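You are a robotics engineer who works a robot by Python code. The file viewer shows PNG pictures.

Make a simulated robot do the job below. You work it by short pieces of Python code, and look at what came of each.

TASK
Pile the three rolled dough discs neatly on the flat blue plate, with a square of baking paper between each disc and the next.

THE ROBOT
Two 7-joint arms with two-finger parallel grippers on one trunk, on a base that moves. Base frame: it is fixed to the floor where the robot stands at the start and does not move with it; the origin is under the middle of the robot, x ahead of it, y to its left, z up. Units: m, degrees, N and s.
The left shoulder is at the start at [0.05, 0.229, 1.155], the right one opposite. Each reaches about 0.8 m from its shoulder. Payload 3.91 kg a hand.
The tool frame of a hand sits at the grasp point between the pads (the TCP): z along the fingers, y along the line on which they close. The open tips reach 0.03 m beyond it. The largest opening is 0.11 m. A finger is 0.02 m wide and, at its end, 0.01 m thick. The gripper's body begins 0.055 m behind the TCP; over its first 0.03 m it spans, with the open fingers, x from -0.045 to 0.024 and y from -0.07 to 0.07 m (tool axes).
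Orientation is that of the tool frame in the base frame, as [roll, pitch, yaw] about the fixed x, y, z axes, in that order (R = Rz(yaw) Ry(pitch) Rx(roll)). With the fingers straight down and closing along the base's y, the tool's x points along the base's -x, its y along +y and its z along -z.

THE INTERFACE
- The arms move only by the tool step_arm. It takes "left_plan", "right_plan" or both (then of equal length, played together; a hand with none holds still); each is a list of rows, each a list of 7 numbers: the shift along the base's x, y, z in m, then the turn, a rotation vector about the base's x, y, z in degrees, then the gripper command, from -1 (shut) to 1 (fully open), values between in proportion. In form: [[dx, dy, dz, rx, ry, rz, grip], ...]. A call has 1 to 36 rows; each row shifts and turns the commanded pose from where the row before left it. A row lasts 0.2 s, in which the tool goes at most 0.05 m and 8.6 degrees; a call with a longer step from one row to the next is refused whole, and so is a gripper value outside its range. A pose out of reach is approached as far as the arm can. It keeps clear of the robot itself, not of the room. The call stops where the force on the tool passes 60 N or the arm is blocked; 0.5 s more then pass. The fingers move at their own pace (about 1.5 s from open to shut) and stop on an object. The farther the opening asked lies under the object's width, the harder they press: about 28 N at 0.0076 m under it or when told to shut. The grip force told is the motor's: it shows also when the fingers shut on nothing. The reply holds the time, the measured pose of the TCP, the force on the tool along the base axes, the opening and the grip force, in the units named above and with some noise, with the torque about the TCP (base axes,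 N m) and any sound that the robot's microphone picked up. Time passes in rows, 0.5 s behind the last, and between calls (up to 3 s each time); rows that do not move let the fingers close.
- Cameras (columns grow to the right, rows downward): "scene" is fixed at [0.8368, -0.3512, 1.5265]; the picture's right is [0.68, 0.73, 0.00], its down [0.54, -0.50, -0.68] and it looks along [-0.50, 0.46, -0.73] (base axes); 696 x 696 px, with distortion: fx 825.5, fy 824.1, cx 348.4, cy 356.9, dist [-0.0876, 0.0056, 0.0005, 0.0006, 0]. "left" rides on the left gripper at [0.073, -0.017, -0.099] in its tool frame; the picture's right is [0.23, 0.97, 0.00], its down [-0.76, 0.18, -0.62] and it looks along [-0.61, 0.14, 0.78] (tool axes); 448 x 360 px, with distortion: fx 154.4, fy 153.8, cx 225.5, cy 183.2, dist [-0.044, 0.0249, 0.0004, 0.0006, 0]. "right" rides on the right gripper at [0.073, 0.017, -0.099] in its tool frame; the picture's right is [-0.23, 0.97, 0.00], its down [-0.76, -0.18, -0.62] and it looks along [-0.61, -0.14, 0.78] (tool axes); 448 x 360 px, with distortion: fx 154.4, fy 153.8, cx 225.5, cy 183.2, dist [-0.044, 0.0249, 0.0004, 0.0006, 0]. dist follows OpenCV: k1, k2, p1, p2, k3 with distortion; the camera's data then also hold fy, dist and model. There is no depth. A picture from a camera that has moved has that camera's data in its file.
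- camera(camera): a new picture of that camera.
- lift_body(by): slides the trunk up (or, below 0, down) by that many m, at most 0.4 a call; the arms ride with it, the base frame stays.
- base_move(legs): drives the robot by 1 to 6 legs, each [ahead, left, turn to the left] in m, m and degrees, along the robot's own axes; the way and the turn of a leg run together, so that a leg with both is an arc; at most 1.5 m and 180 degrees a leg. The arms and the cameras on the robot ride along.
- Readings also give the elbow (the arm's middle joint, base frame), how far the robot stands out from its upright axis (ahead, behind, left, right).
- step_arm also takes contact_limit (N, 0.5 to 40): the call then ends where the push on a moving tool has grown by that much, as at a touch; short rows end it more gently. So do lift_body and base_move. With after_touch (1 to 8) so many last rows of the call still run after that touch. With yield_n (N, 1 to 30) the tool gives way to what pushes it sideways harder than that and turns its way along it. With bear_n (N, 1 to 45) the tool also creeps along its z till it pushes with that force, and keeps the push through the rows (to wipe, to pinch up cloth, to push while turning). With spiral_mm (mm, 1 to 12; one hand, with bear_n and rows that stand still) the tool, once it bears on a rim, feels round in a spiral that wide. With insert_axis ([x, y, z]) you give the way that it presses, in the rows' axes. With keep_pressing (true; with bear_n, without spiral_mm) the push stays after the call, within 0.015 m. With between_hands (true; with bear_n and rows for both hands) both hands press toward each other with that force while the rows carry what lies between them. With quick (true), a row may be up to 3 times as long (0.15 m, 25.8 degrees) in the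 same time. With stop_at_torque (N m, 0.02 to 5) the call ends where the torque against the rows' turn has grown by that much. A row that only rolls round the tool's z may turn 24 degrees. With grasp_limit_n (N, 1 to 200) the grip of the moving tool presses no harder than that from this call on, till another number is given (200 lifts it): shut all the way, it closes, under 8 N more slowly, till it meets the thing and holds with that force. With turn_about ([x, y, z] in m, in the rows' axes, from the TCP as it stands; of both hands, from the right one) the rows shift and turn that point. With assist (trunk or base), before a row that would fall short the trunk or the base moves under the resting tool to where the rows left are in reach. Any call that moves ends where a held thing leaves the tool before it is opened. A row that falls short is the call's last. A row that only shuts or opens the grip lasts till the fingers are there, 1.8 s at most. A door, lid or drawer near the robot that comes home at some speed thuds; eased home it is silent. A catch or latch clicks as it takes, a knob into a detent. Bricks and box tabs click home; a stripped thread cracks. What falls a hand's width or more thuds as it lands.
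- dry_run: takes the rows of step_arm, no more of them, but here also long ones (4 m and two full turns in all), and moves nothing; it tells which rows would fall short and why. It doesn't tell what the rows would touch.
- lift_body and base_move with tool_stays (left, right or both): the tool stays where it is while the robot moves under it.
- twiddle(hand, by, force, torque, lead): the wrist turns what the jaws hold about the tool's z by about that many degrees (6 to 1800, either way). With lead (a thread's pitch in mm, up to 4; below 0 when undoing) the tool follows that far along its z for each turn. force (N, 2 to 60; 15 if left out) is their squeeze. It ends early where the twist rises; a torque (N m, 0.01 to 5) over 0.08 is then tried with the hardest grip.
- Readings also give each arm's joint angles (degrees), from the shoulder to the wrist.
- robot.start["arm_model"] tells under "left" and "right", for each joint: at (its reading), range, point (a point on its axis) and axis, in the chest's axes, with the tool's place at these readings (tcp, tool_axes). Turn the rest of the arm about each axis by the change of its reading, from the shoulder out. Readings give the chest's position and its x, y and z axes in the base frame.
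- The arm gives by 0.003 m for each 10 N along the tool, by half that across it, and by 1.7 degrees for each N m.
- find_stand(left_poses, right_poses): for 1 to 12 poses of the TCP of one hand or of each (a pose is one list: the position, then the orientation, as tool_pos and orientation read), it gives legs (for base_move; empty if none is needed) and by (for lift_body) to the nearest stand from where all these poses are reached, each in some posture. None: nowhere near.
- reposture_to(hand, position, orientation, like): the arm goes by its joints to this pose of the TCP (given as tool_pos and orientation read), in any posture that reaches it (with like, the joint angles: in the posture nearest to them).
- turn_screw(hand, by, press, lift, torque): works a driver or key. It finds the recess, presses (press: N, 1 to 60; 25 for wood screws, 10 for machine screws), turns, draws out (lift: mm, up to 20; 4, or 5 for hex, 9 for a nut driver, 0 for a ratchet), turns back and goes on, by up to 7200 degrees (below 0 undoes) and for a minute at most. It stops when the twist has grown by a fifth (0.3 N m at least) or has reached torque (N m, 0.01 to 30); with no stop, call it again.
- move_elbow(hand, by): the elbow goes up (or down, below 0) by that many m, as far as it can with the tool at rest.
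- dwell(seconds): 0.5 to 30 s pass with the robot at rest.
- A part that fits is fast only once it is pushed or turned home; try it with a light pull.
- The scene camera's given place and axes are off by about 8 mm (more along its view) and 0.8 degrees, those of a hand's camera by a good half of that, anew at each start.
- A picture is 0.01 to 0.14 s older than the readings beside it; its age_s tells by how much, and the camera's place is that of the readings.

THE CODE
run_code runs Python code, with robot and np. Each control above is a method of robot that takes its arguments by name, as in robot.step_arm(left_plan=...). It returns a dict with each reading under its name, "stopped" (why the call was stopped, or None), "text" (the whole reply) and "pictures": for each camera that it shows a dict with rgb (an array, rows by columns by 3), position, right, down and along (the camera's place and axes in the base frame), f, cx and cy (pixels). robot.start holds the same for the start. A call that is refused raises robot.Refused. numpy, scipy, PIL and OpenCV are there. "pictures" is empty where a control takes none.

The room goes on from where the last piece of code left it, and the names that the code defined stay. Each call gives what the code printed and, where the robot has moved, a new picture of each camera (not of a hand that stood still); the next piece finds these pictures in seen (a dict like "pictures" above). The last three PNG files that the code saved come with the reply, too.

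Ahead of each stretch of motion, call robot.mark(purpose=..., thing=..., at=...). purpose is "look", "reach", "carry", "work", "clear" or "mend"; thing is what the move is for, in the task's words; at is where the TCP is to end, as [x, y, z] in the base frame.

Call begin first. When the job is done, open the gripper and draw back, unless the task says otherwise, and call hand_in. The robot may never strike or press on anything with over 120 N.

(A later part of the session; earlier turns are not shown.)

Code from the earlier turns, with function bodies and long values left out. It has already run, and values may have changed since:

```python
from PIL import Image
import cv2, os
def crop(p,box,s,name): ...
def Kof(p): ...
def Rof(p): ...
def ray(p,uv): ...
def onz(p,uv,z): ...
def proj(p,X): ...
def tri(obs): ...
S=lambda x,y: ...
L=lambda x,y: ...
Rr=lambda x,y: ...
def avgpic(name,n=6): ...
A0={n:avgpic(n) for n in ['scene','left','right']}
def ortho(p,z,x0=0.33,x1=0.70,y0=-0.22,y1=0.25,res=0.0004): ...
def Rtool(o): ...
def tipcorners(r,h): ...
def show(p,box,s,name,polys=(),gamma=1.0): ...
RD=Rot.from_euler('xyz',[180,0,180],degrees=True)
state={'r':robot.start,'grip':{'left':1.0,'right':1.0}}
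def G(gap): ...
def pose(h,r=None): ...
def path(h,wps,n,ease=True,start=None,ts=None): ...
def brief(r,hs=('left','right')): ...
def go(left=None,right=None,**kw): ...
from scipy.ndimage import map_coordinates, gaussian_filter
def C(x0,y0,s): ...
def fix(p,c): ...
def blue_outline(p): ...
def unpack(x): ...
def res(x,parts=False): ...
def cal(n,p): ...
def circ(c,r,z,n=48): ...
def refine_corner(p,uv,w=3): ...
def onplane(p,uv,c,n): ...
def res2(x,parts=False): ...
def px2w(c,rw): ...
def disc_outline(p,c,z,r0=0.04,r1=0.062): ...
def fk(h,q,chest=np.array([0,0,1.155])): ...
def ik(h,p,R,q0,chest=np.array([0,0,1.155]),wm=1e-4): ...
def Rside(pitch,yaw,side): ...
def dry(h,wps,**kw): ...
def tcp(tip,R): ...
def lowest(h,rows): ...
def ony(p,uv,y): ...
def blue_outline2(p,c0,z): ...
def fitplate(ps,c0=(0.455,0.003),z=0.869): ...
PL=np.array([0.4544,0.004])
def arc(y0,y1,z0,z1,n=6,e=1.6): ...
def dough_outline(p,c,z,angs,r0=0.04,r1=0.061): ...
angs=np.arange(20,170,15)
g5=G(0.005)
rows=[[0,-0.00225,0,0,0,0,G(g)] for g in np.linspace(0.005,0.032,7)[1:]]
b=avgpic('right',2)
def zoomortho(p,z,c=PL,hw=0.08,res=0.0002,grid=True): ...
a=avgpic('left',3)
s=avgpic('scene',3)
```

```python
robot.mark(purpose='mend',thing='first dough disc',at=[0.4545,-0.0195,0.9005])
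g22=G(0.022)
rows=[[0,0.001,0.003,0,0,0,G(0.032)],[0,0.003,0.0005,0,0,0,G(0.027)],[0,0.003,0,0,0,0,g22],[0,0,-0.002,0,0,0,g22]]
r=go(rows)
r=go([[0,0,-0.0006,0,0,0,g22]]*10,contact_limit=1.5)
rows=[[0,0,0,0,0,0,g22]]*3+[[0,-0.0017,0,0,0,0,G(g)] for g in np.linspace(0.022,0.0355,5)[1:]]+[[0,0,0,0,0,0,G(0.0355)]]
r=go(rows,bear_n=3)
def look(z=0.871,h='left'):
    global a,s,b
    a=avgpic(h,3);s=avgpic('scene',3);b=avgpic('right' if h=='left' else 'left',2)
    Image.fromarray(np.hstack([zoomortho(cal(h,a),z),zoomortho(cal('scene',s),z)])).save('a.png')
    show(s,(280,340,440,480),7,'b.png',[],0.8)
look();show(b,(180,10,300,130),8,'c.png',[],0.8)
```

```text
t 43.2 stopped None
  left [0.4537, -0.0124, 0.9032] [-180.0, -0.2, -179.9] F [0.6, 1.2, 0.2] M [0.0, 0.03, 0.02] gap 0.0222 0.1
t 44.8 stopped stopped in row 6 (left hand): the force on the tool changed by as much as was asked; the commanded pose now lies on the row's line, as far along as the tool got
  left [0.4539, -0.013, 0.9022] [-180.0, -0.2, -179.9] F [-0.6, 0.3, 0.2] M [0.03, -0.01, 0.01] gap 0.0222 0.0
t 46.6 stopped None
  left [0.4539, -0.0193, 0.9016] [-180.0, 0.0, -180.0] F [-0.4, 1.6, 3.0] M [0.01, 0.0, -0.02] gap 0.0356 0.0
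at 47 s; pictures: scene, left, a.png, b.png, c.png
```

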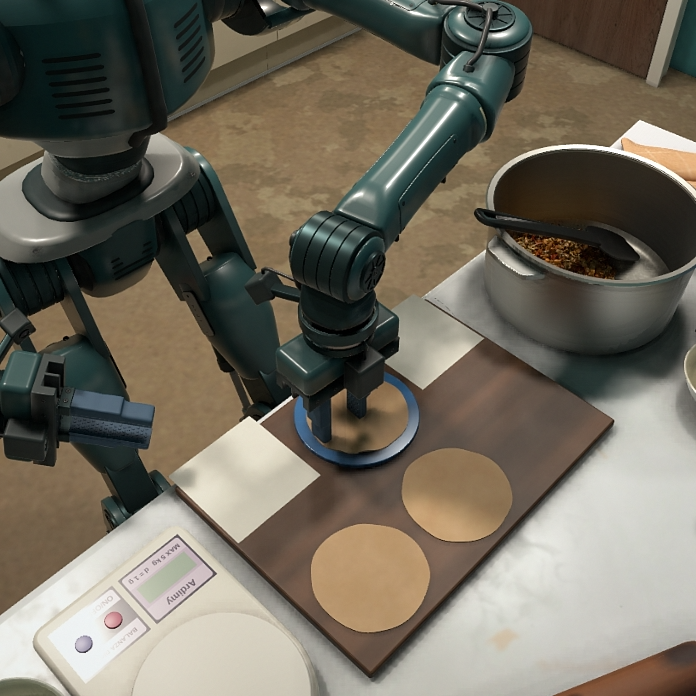

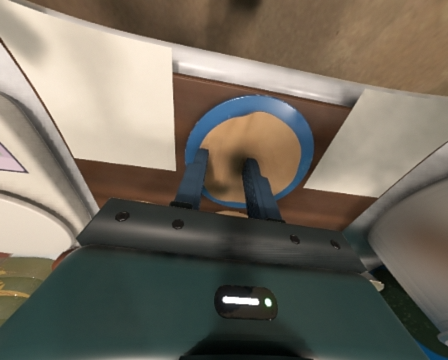

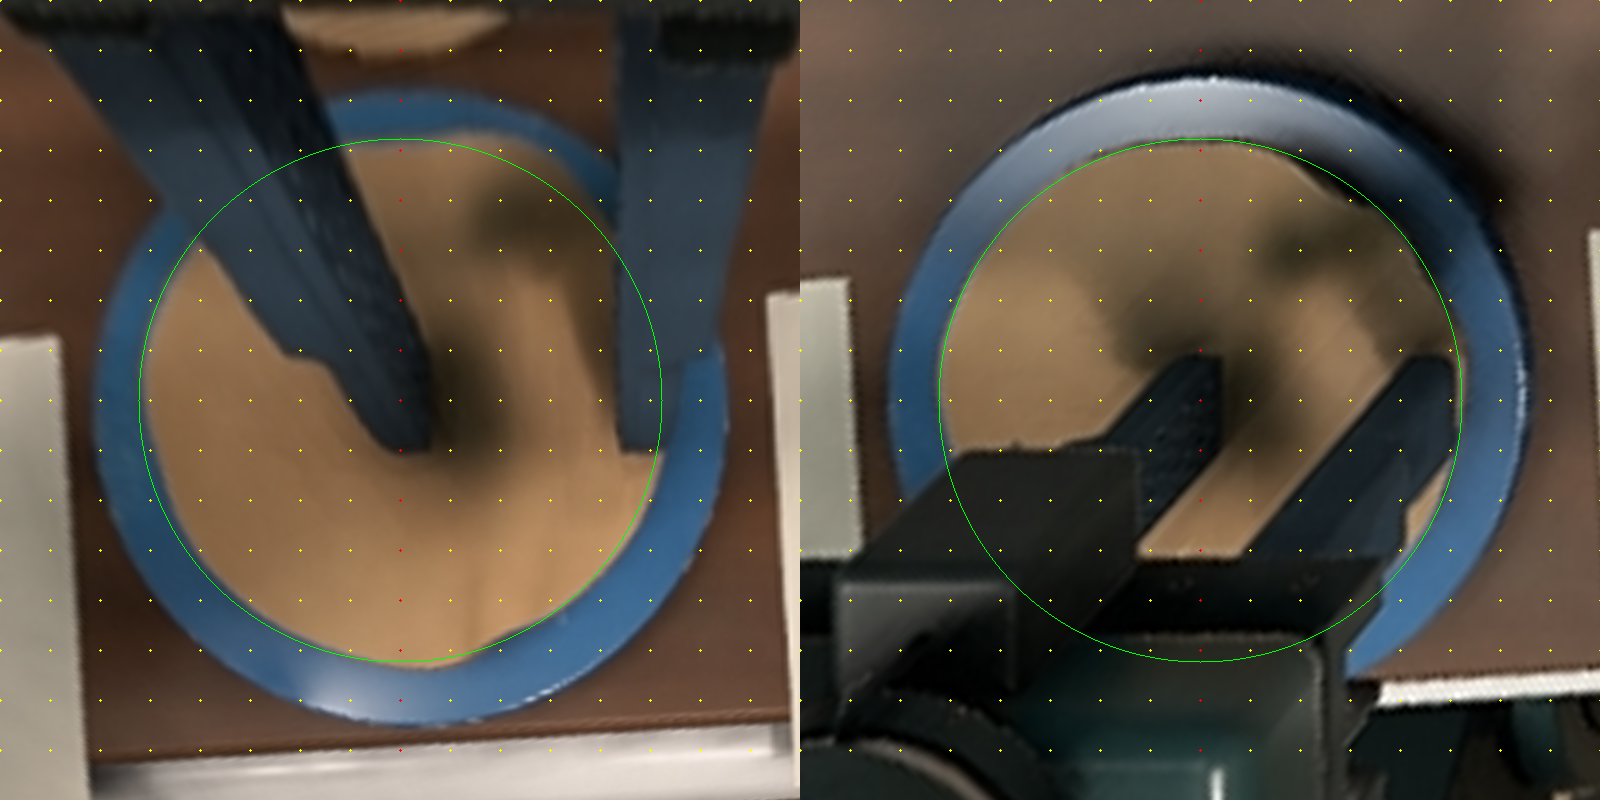

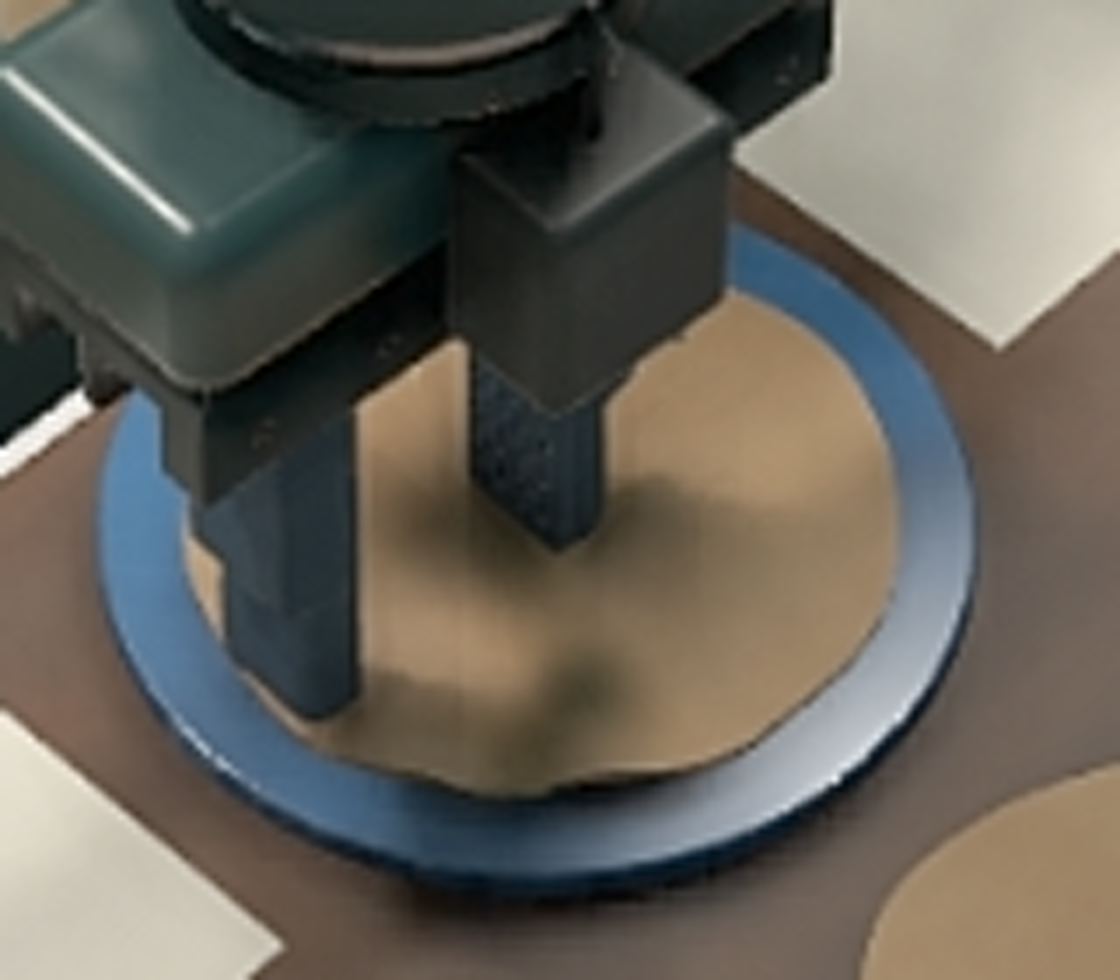

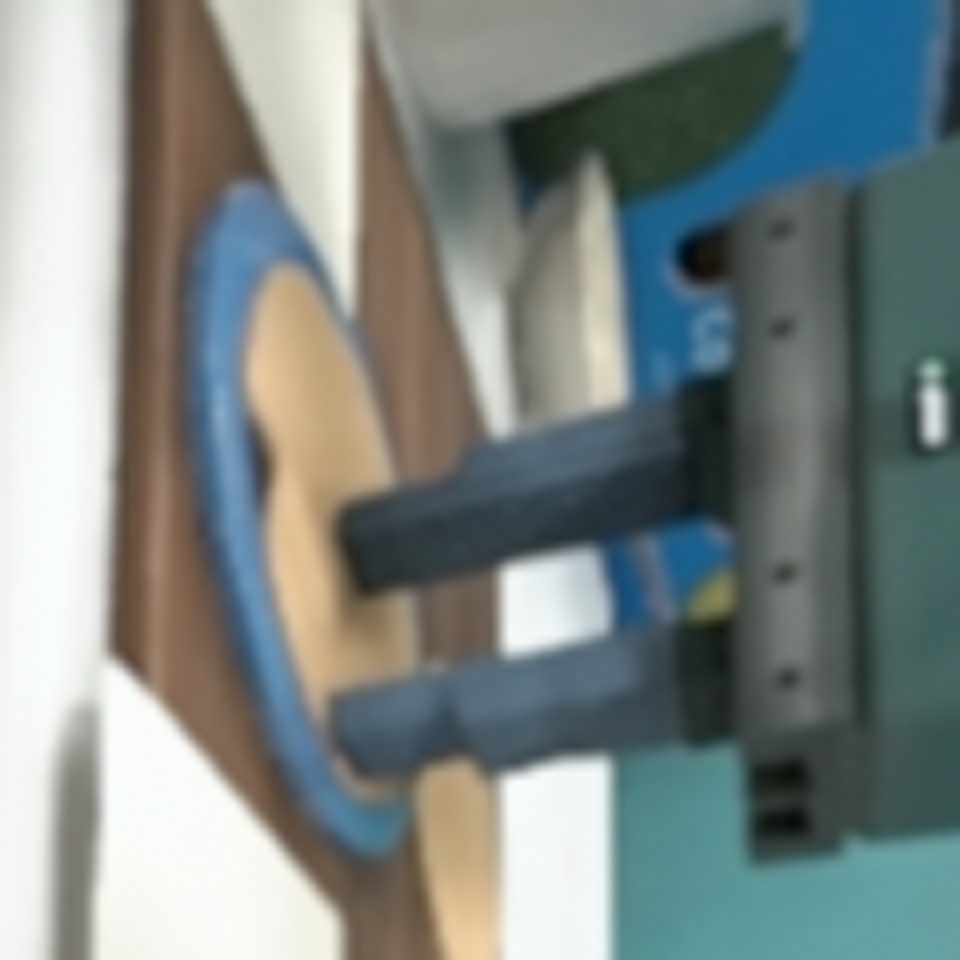

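```python
robot.mark(purpose='clear',thing='first dough disc',at=[0.462,-0.019,0.912])
g_=G(0.0355)
r=go([[0,0,0.002,0,0,0,g_],[0.002,0,0.004,0,0,0,g_],[0.006,0,0.004,0,0,0,g_]])
look();show(b,(180,10,300,130),8,'c.png',[],0.8)
```

```text
t 47.5 stopped None
  left [0.463, -0.0183, 0.9109] [-179.9, -0.1, -179.9] F [-0.5, -0.1, -0.1] M [0.04, 0.0, 0.0] gap 0.0362 0.1
at 47 s; pictures: scene, left, a.png, b.png, c.png
```

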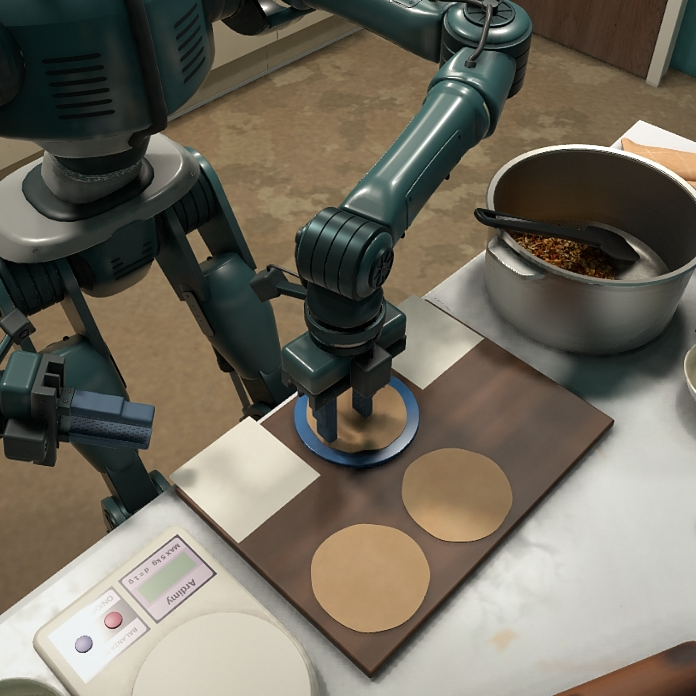

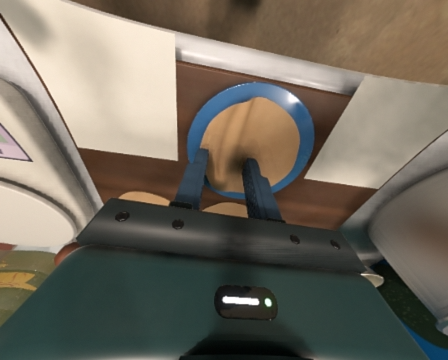

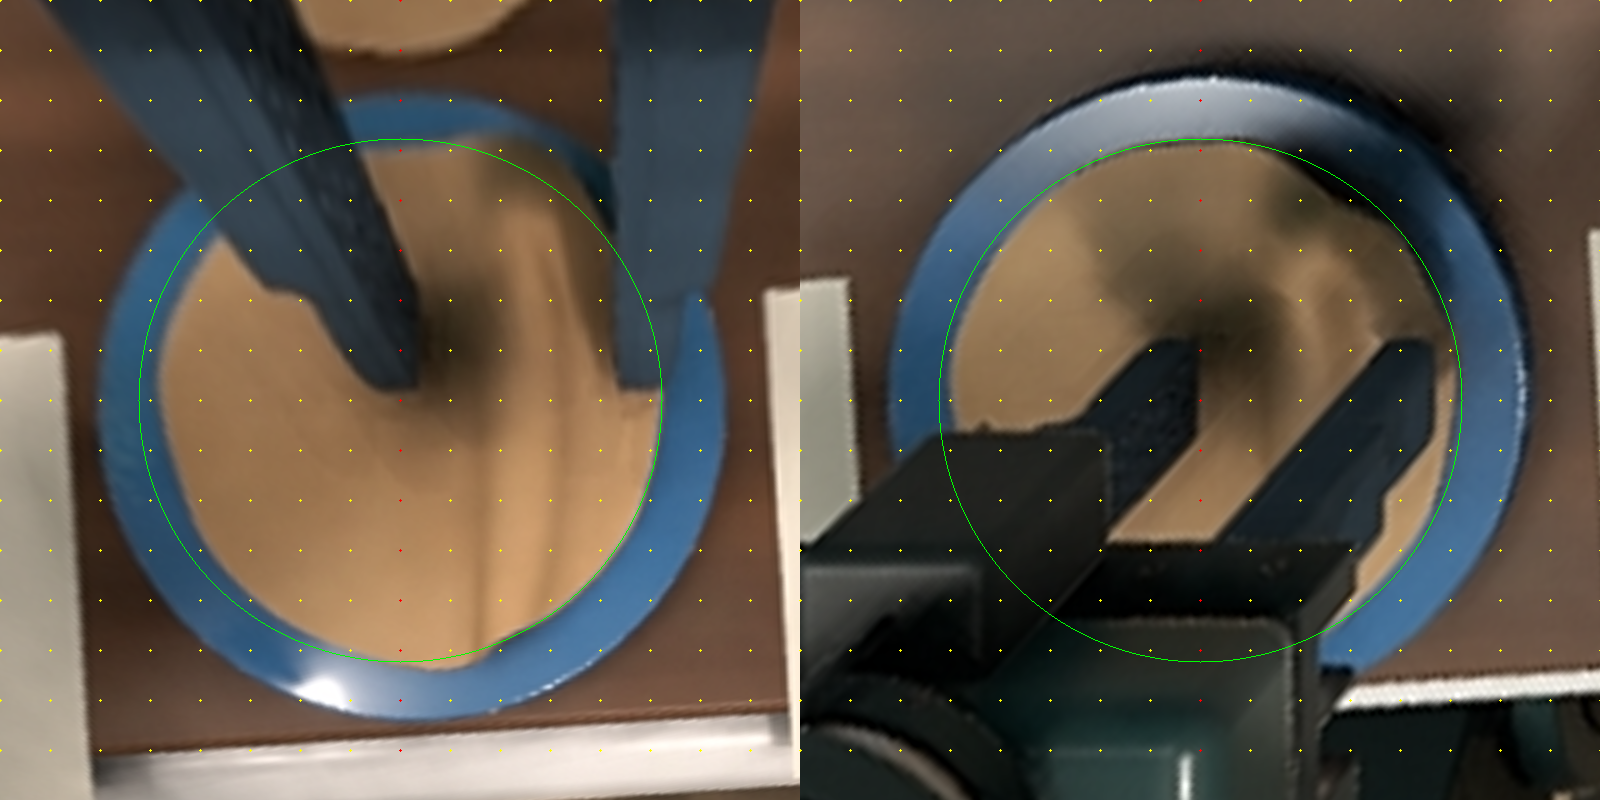

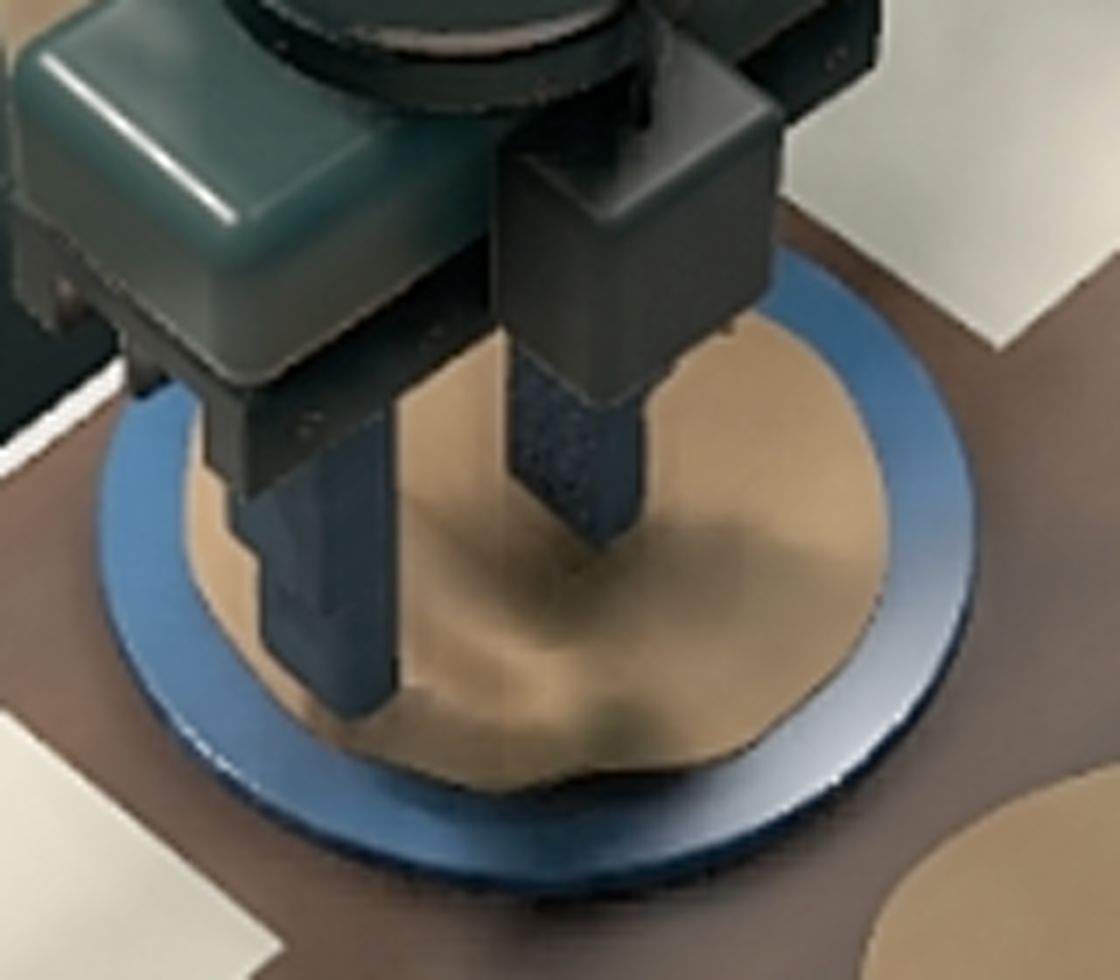

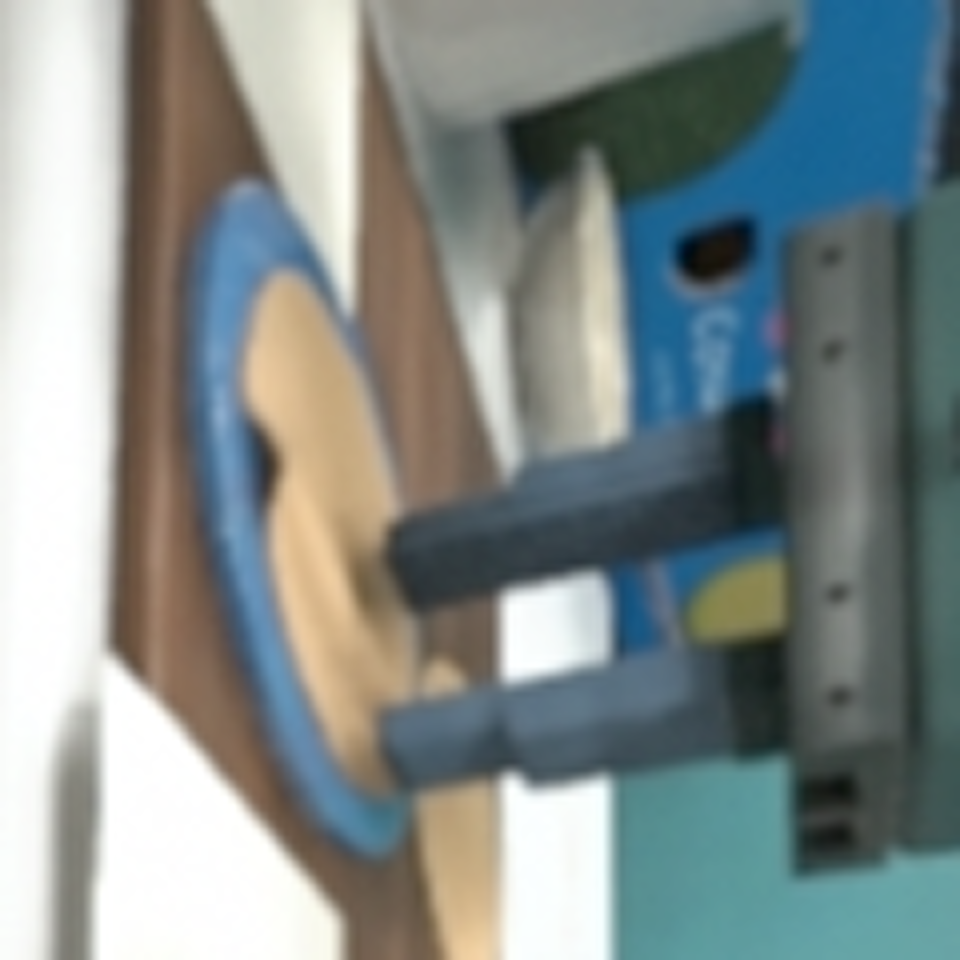

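```python
a_,s_,b_=a,s,b
r=robot.dwell(seconds=8);state['r']=r
look()
def cr(p,box,sc_): return cv2.resize(p['rgb'][box[1]:box[3],box[0]:box[2]],None,fx=sc_,fy=sc_,interpolation=cv2.INTER_CUBIC)
Image.fromarray(np.vstack([np.hstack([cr(s_,(300,400,420,470),6),cr(s,(300,400,420,470),6)]),np.hstack([cr(a_,(190,80,310,170),6),cr(a,(190,80,310,170),6)])])).save('b.png')
```

```text
at 55 s; pictures: scene, a.png, b.png
```

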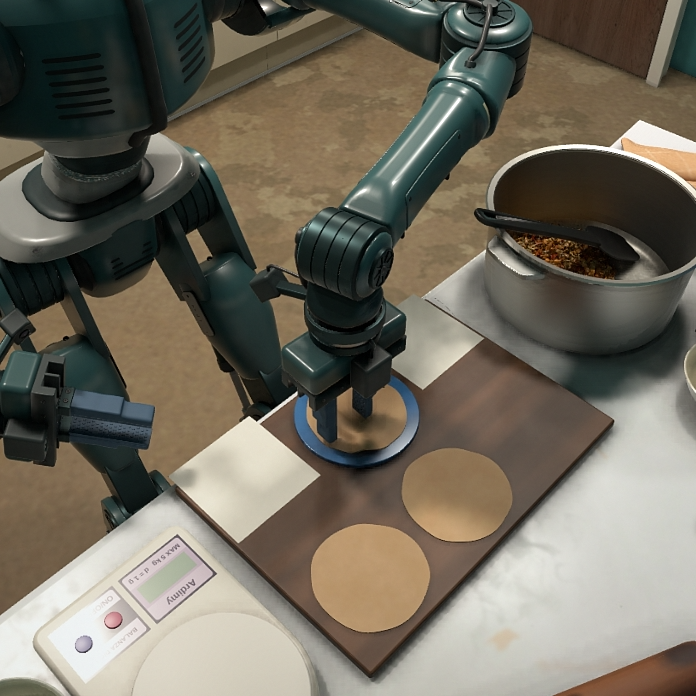

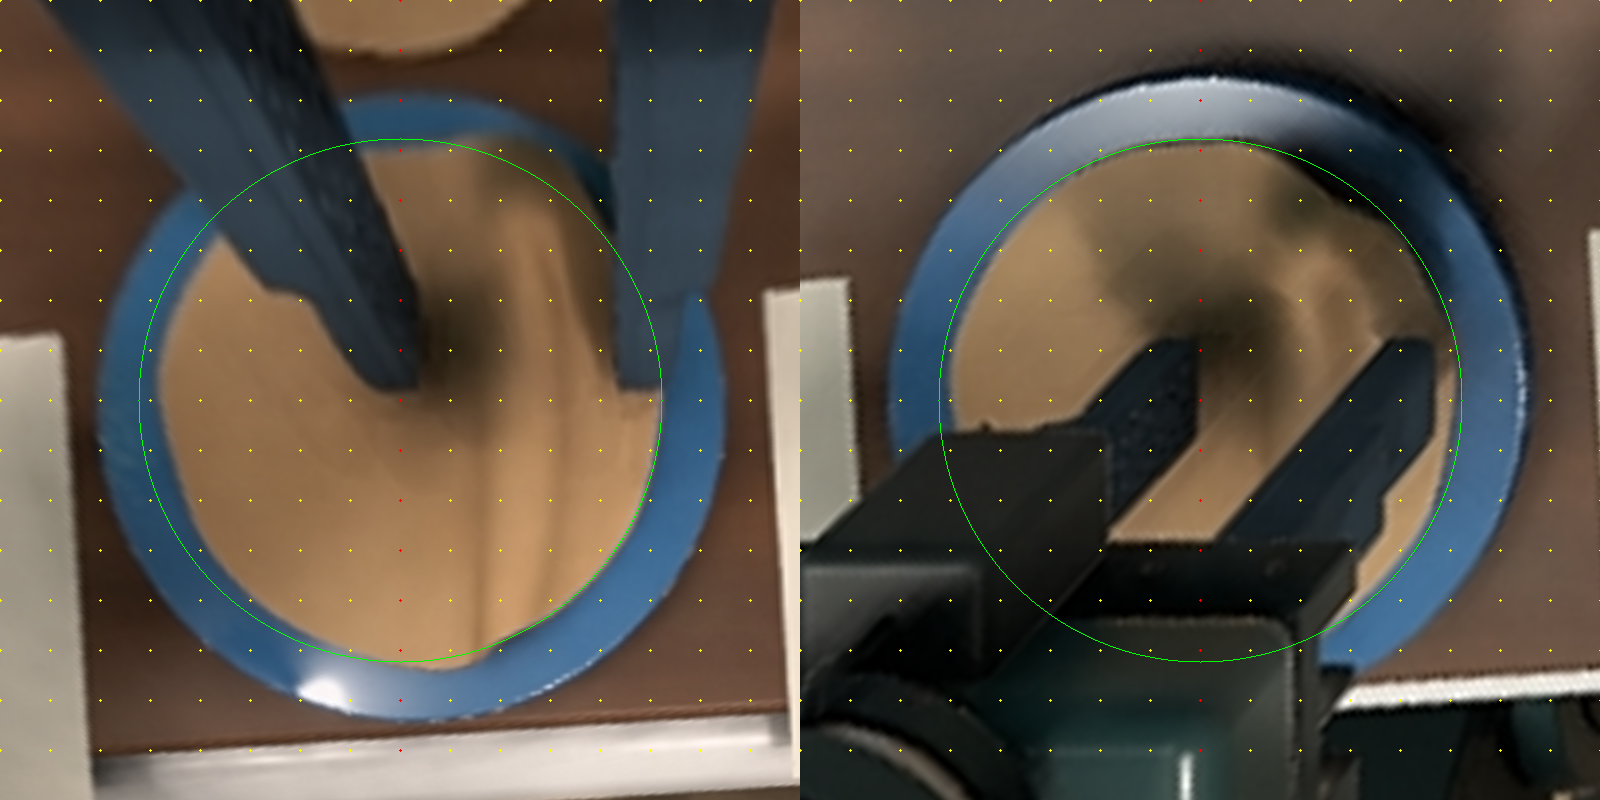

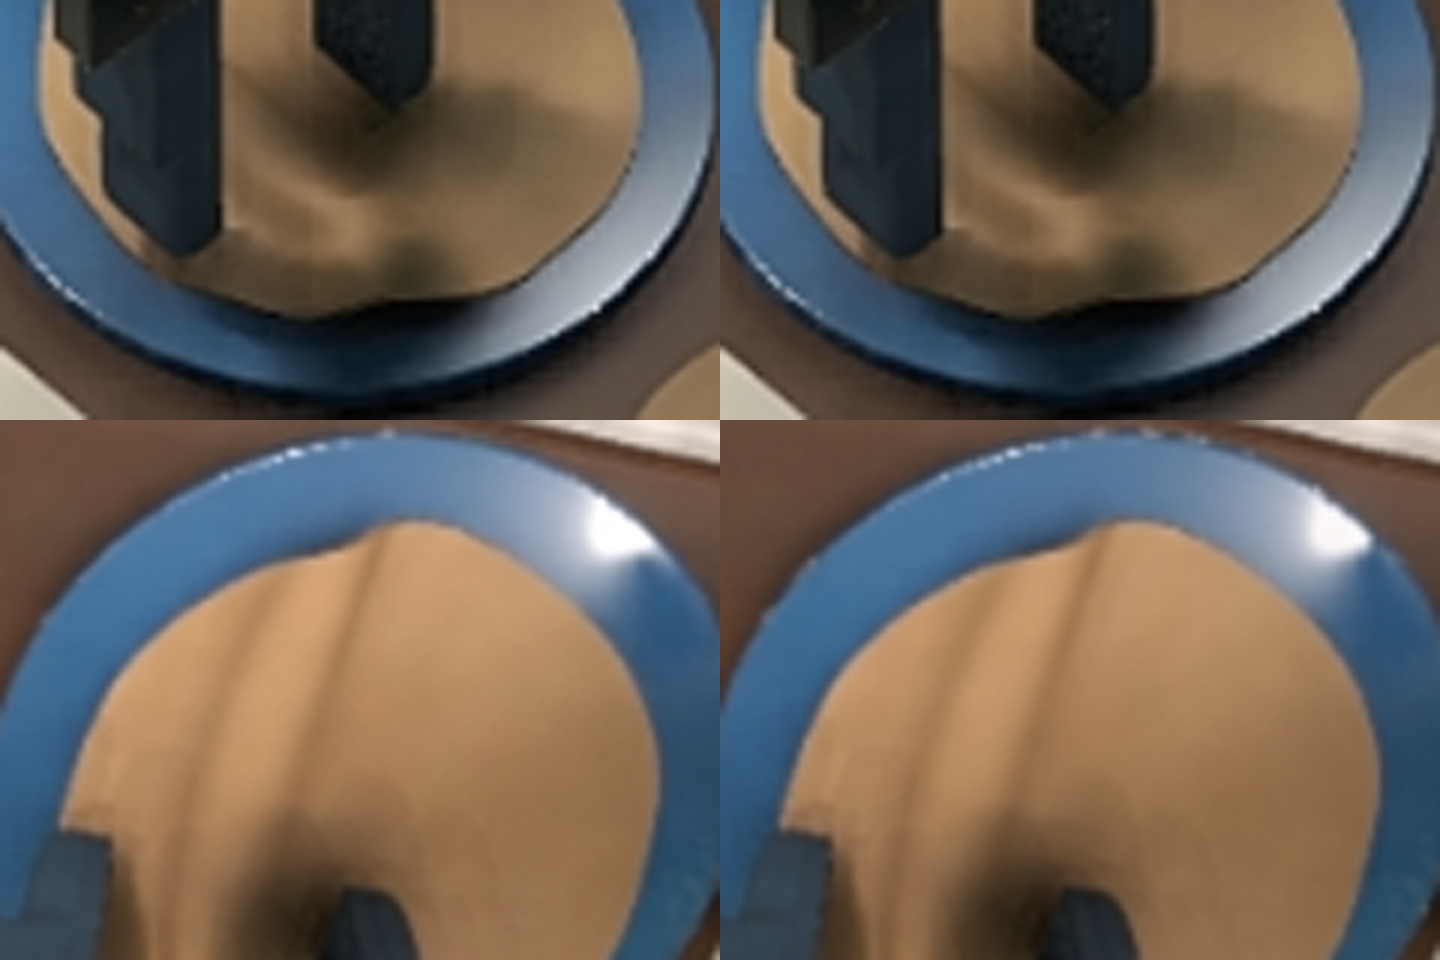

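```python
robot.mark(purpose='work',thing='first dough disc',at=[0.419,-0.017,0.901])
gs=G(0.003)
Lp=path('left',[((0.435,-0.0175,0.9135),RD,G(0.012)),((0.419,-0.017,0.910),RD,gs),((0.419,-0.017,0.9045),RD,gs)],6)
r=go(Lp)
r=go([[0,0,-0.0008,0,0,0,gs]]*8+[[0,0,0,0,0,0,gs]]*0,contact_limit=3)
b=avgpic('right',2);show(b,(180,10,300,130),8,'c.png',[],0.8)
p0=pose('left')[0]
Lp=path('left',[(p0+[0.002,0,0.008],RD,gs),((0.452,-0.019,0.909),RD,gs)],4)
r=go(Lp)
look()
Image.fromarray(np.vstack([np.hstack([cr(b_,(190,30,250,120),7),cr(b,(190,30,250,120),7)])])).save('b.png')
```

```text
t 57.4 stopped None
  left [0.4183, -0.0187, 0.9051] [-179.9, 0.1, -179.8] F [-0.2, 0.3, 0.2] M [0.01, -0.03, -0.01] gap 0.0032 0.0
t 59.3 stopped stopped in row 7 (left hand): the force on the tool changed by as much as was asked; the commanded pose now lies on the row's line, as far along as the tool got
  left [0.4184, -0.019, 0.9032] [-179.9, 0.1, -179.8] F [-0.8, -0.4, 1.1] M [-0.05, -0.01, -0.03] gap 0.0032 0.2
t 60.5 stopped None
  left [0.4522, -0.0185, 0.9067] [-179.9, 0.0, -179.8] F [0.0, -0.2, -0.2] M [0.04, 0.01, 0.03] gap 0.0033 0.1
at 60 s; pictures: scene, left, c.png, a.png, b.png
```

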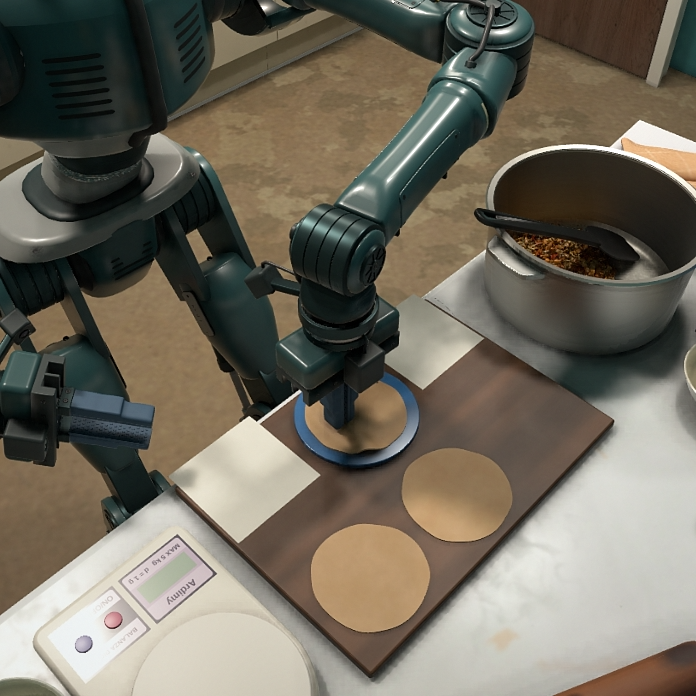

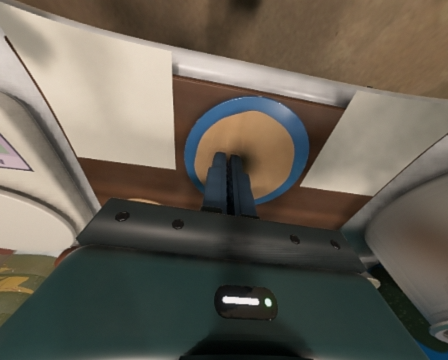

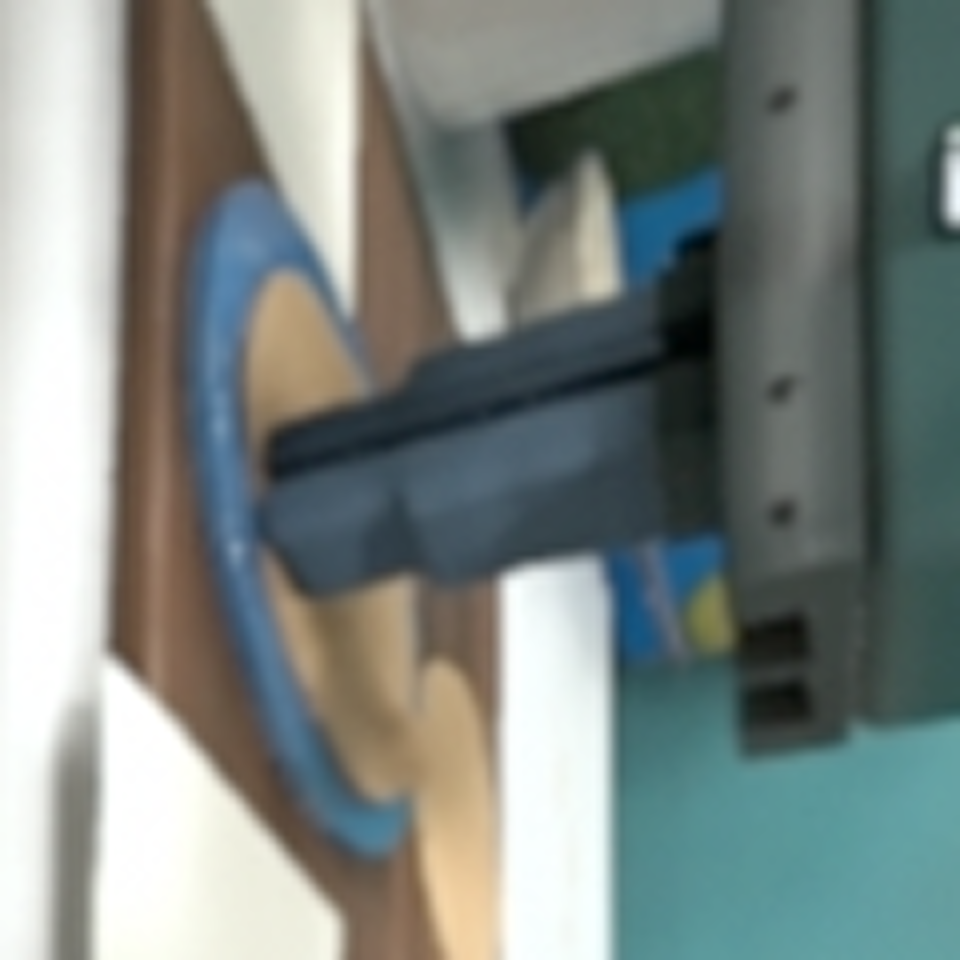

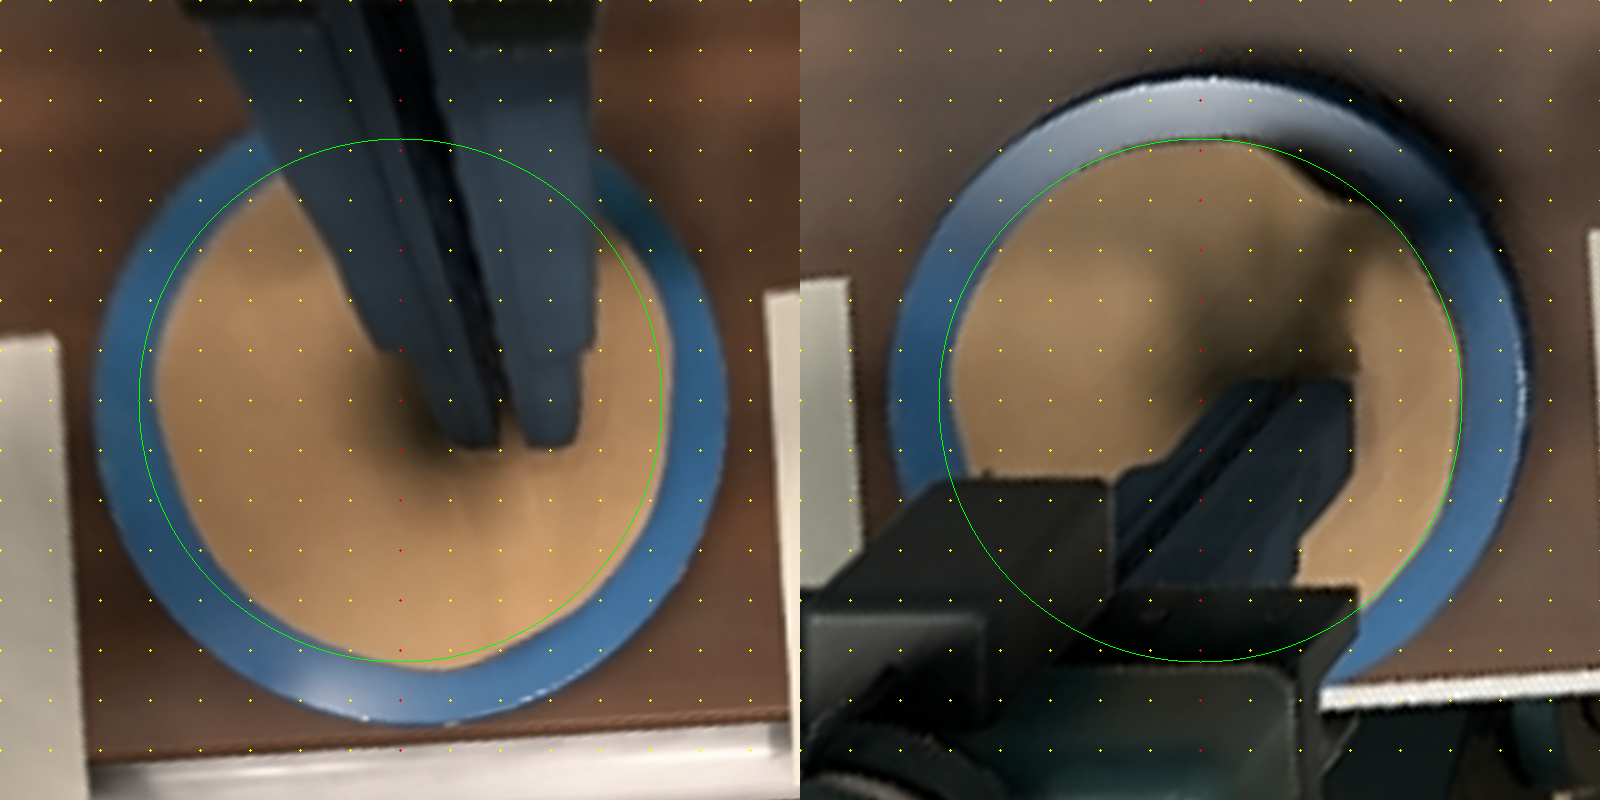

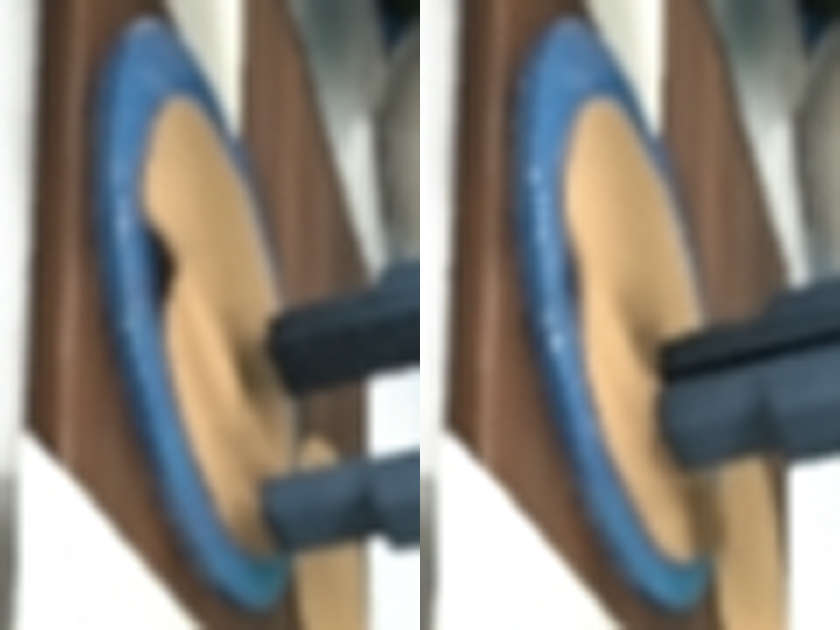

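```python
robot.mark(purpose='work',thing='first dough disc',at=[0.490,-0.018,0.901])
r=go([[0,0,-0.002,0,0,0,gs]]+[[0,0,-0.0009,0,0,0,gs]]*7,contact_limit=3)
p0=pose('left')[0]
Lp=path('left',[(p0+[0.004,0,0.009],RD,gs),((0.485,-0.018,0.912),RD,gs),((0.490,-0.018,0.905),RD,gs)],6)
r=go(Lp)
r=go([[0,0,-0.0009,0,0,0,gs]]*8,contact_limit=3)
A5=avgpic('right',4)
pr=cal('right',A5);ps=cal('scene',avgpic('scene',3))
PR_corners=np.array([[0.3795,-0.0765,0.8619],[0.3863,-0.1812,0.8619],[0.4909,-0.1743,0.8619],[0.4841,-0.0696,0.8619]])
show(pr,(130,40,290,230),6,'a.png',[PR_corners]+list(tipcorners(state['r'],'right')),1.6)
show(ps,(130,380,330,560),6,'b.png',[PR_corners]+list(tipcorners(state['r'],'right')),1.0)
```

```text
t 62.6 stopped stopped in row 8 (left hand): the force on the tool changed by as much as was asked; the commanded pose now lies on the row's line, as far along as the tool got
  left [0.4518, -0.0183, 0.902] [-179.9, 0.1, -179.8] F [0.7, -0.8, 1.2] M [0.0, -0.02, -0.02] gap 0.0033 0.0
t 64.0 stopped None
  left [0.4901, -0.0187, 0.904] [179.6, -0.2, 179.6] F [0.6, 0.4, -0.5] M [-0.02, 0.01, -0.03] gap 0.0033 0.0
t 65.5 stopped stopped in row 5 (left hand): the force on the tool changed by as much as was asked; the commanded pose now lies on the row's line, as far along as the tool got
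  left [0.4895, -0.0187, 0.9023] [179.6, -0.2, 179.6] F [-0.1, 0.2, 1.1] M [-0.01, -0.01, -0.03] gap 0.0033 0.0
at 66 s; pictures: scene, left, a.png, b.png
```

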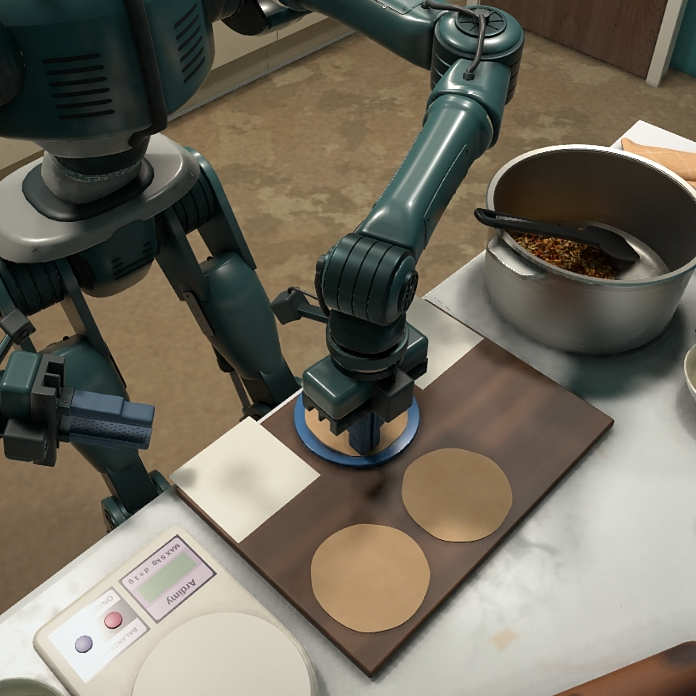

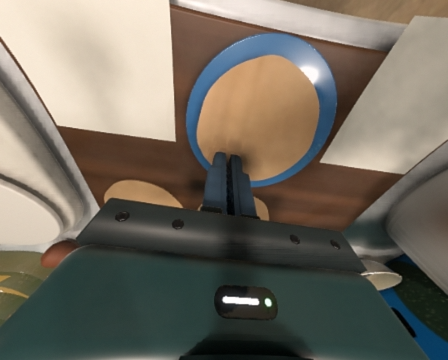

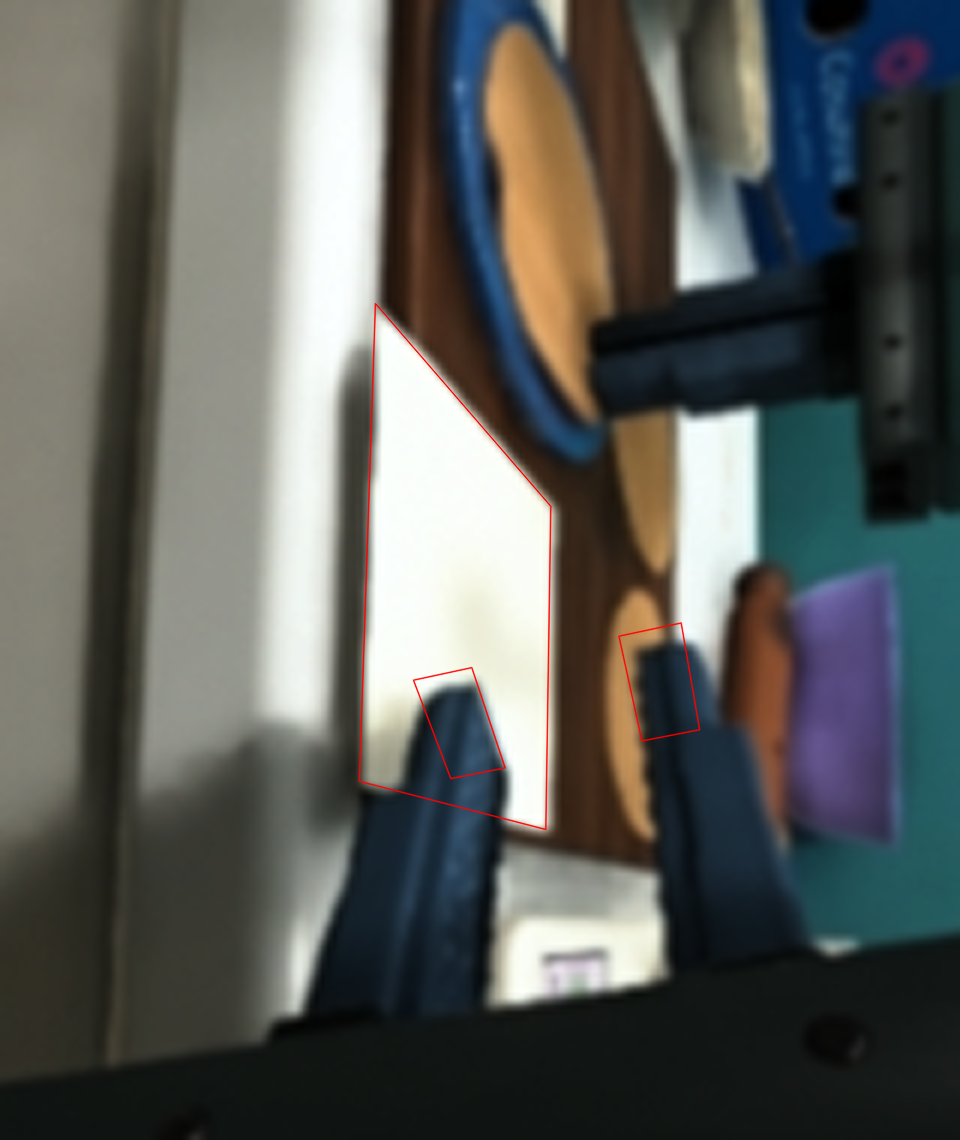

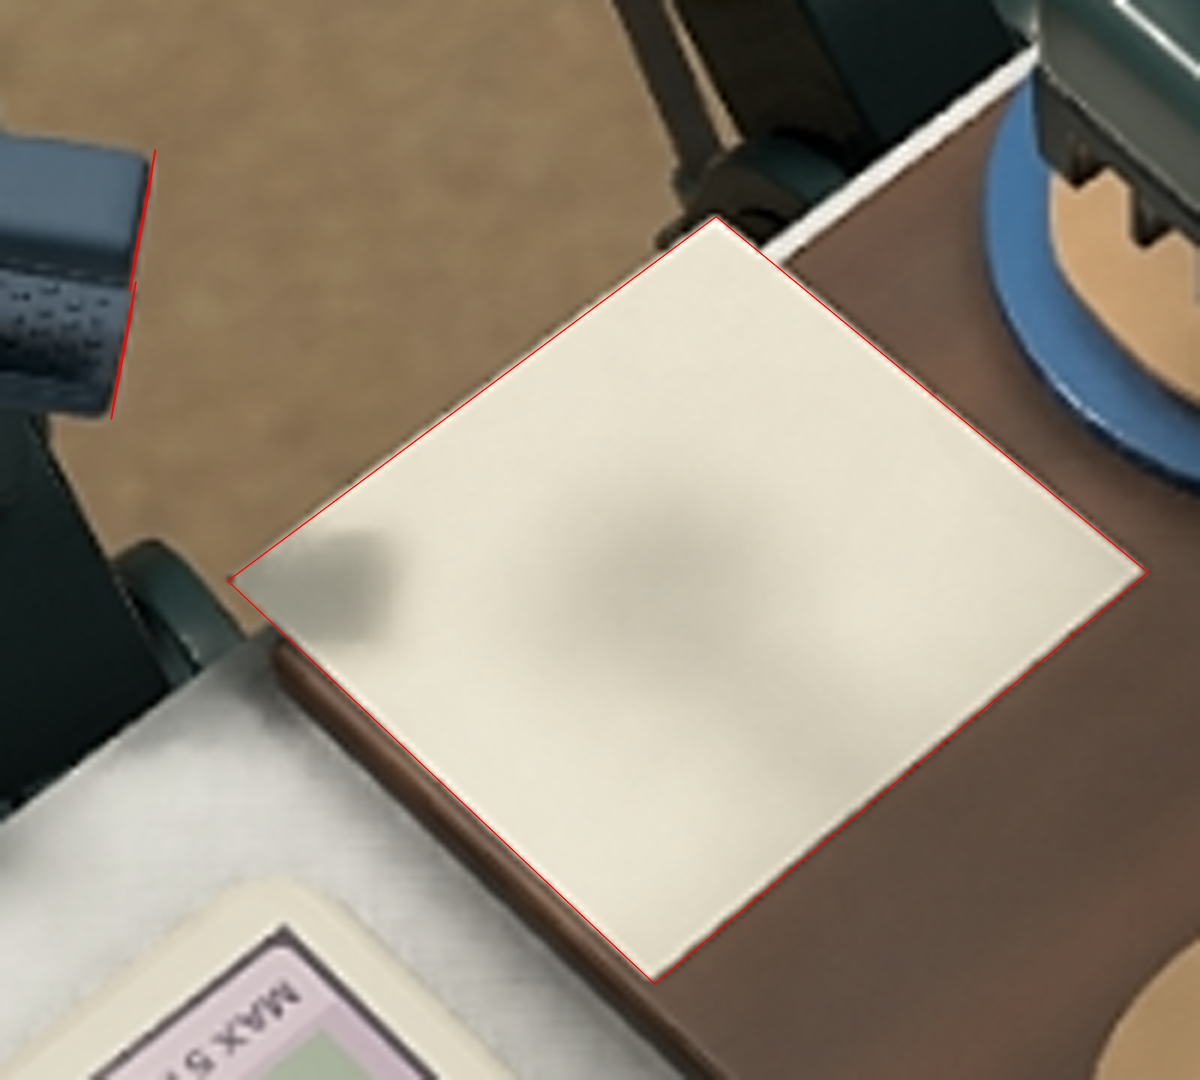

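```python
c_=C(130,40,6);s_c=C(130,380,6)
e=onz(ps,[s_c(787,262),s_c(1030,72),s_c(285,637)],0.861);print('board near edge',e)
e2=onz(cal('scene',A0['scene']),[S(278,386),S(528,194)],0.861);print(e2)
ux=np.array([np.cos(np.radians(3.7)),np.sin(np.radians(3.7)),0]);uy=np.array([-ux[1],ux[0],0])
print('u of board edge',e@ux,e2@ux,'paper',PR_corners@ux,PR_corners@uy)
ub=float((e2@ux).mean())
def onu(p,uv,u):
    d=ray(p,uv);o=p['position'];return o+d*((u-o@ux)/(d@ux))[:,None]
print('board bottom',onu(pr,[c_(390,50),c_(385,280)],ub));print('board top',onu(pr,[c_(424,50),c_(421,280)],ub))
for z in (0.845,0.847,0.849):
    print(z,'table edge right cam',onz(pr,[c_(283,100),c_(265,500)],z)@ux,'scene',onz(ps,[s_c(0,822),s_c(250,638),s_c(1030,48)],z)@ux)
im=A5['rgb'][40:130,160:215];Image.fromarray(cv2.resize(im,None,fx=12,fy=12,interpolation=cv2.INTER_CUBIC)).save('a.png')
```

```text
board near edge [[ 0.3949 -0.0732  0.861 ]
 [ 0.3901 -0.0154  0.861 ]
 [ 0.401  -0.1802  0.861 ]]
[[ 0.3958 -0.0738  0.861 ]
 [ 0.3852  0.0746  0.861 ]]
u of board edge [0.3893 0.3883 0.3885] [0.3903 0.3892] paper [0.3738 0.3738 0.4786 0.4786] [-0.1008 -0.2058 -0.2056 -0.1007]
board bottom [[ 0.3904  0.0021  0.8534]
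 [ 0.3943 -0.0573  0.854 ]]
board top [[ 0.3906 -0.001   0.8628]
 [ 0.3944 -0.0596  0.8638]]
0.845 table edge right cam [0.3619 0.3617] scene [0.3737 0.3744 0.374 ]
0.847 table edge right cam [0.3594 0.3592] scene [0.375  0.3757 0.3753]
0.849 table edge right cam [0.357  0.3568] scene [0.3762 0.3769 0.3766]
at 66 s; pictures: a.png
```

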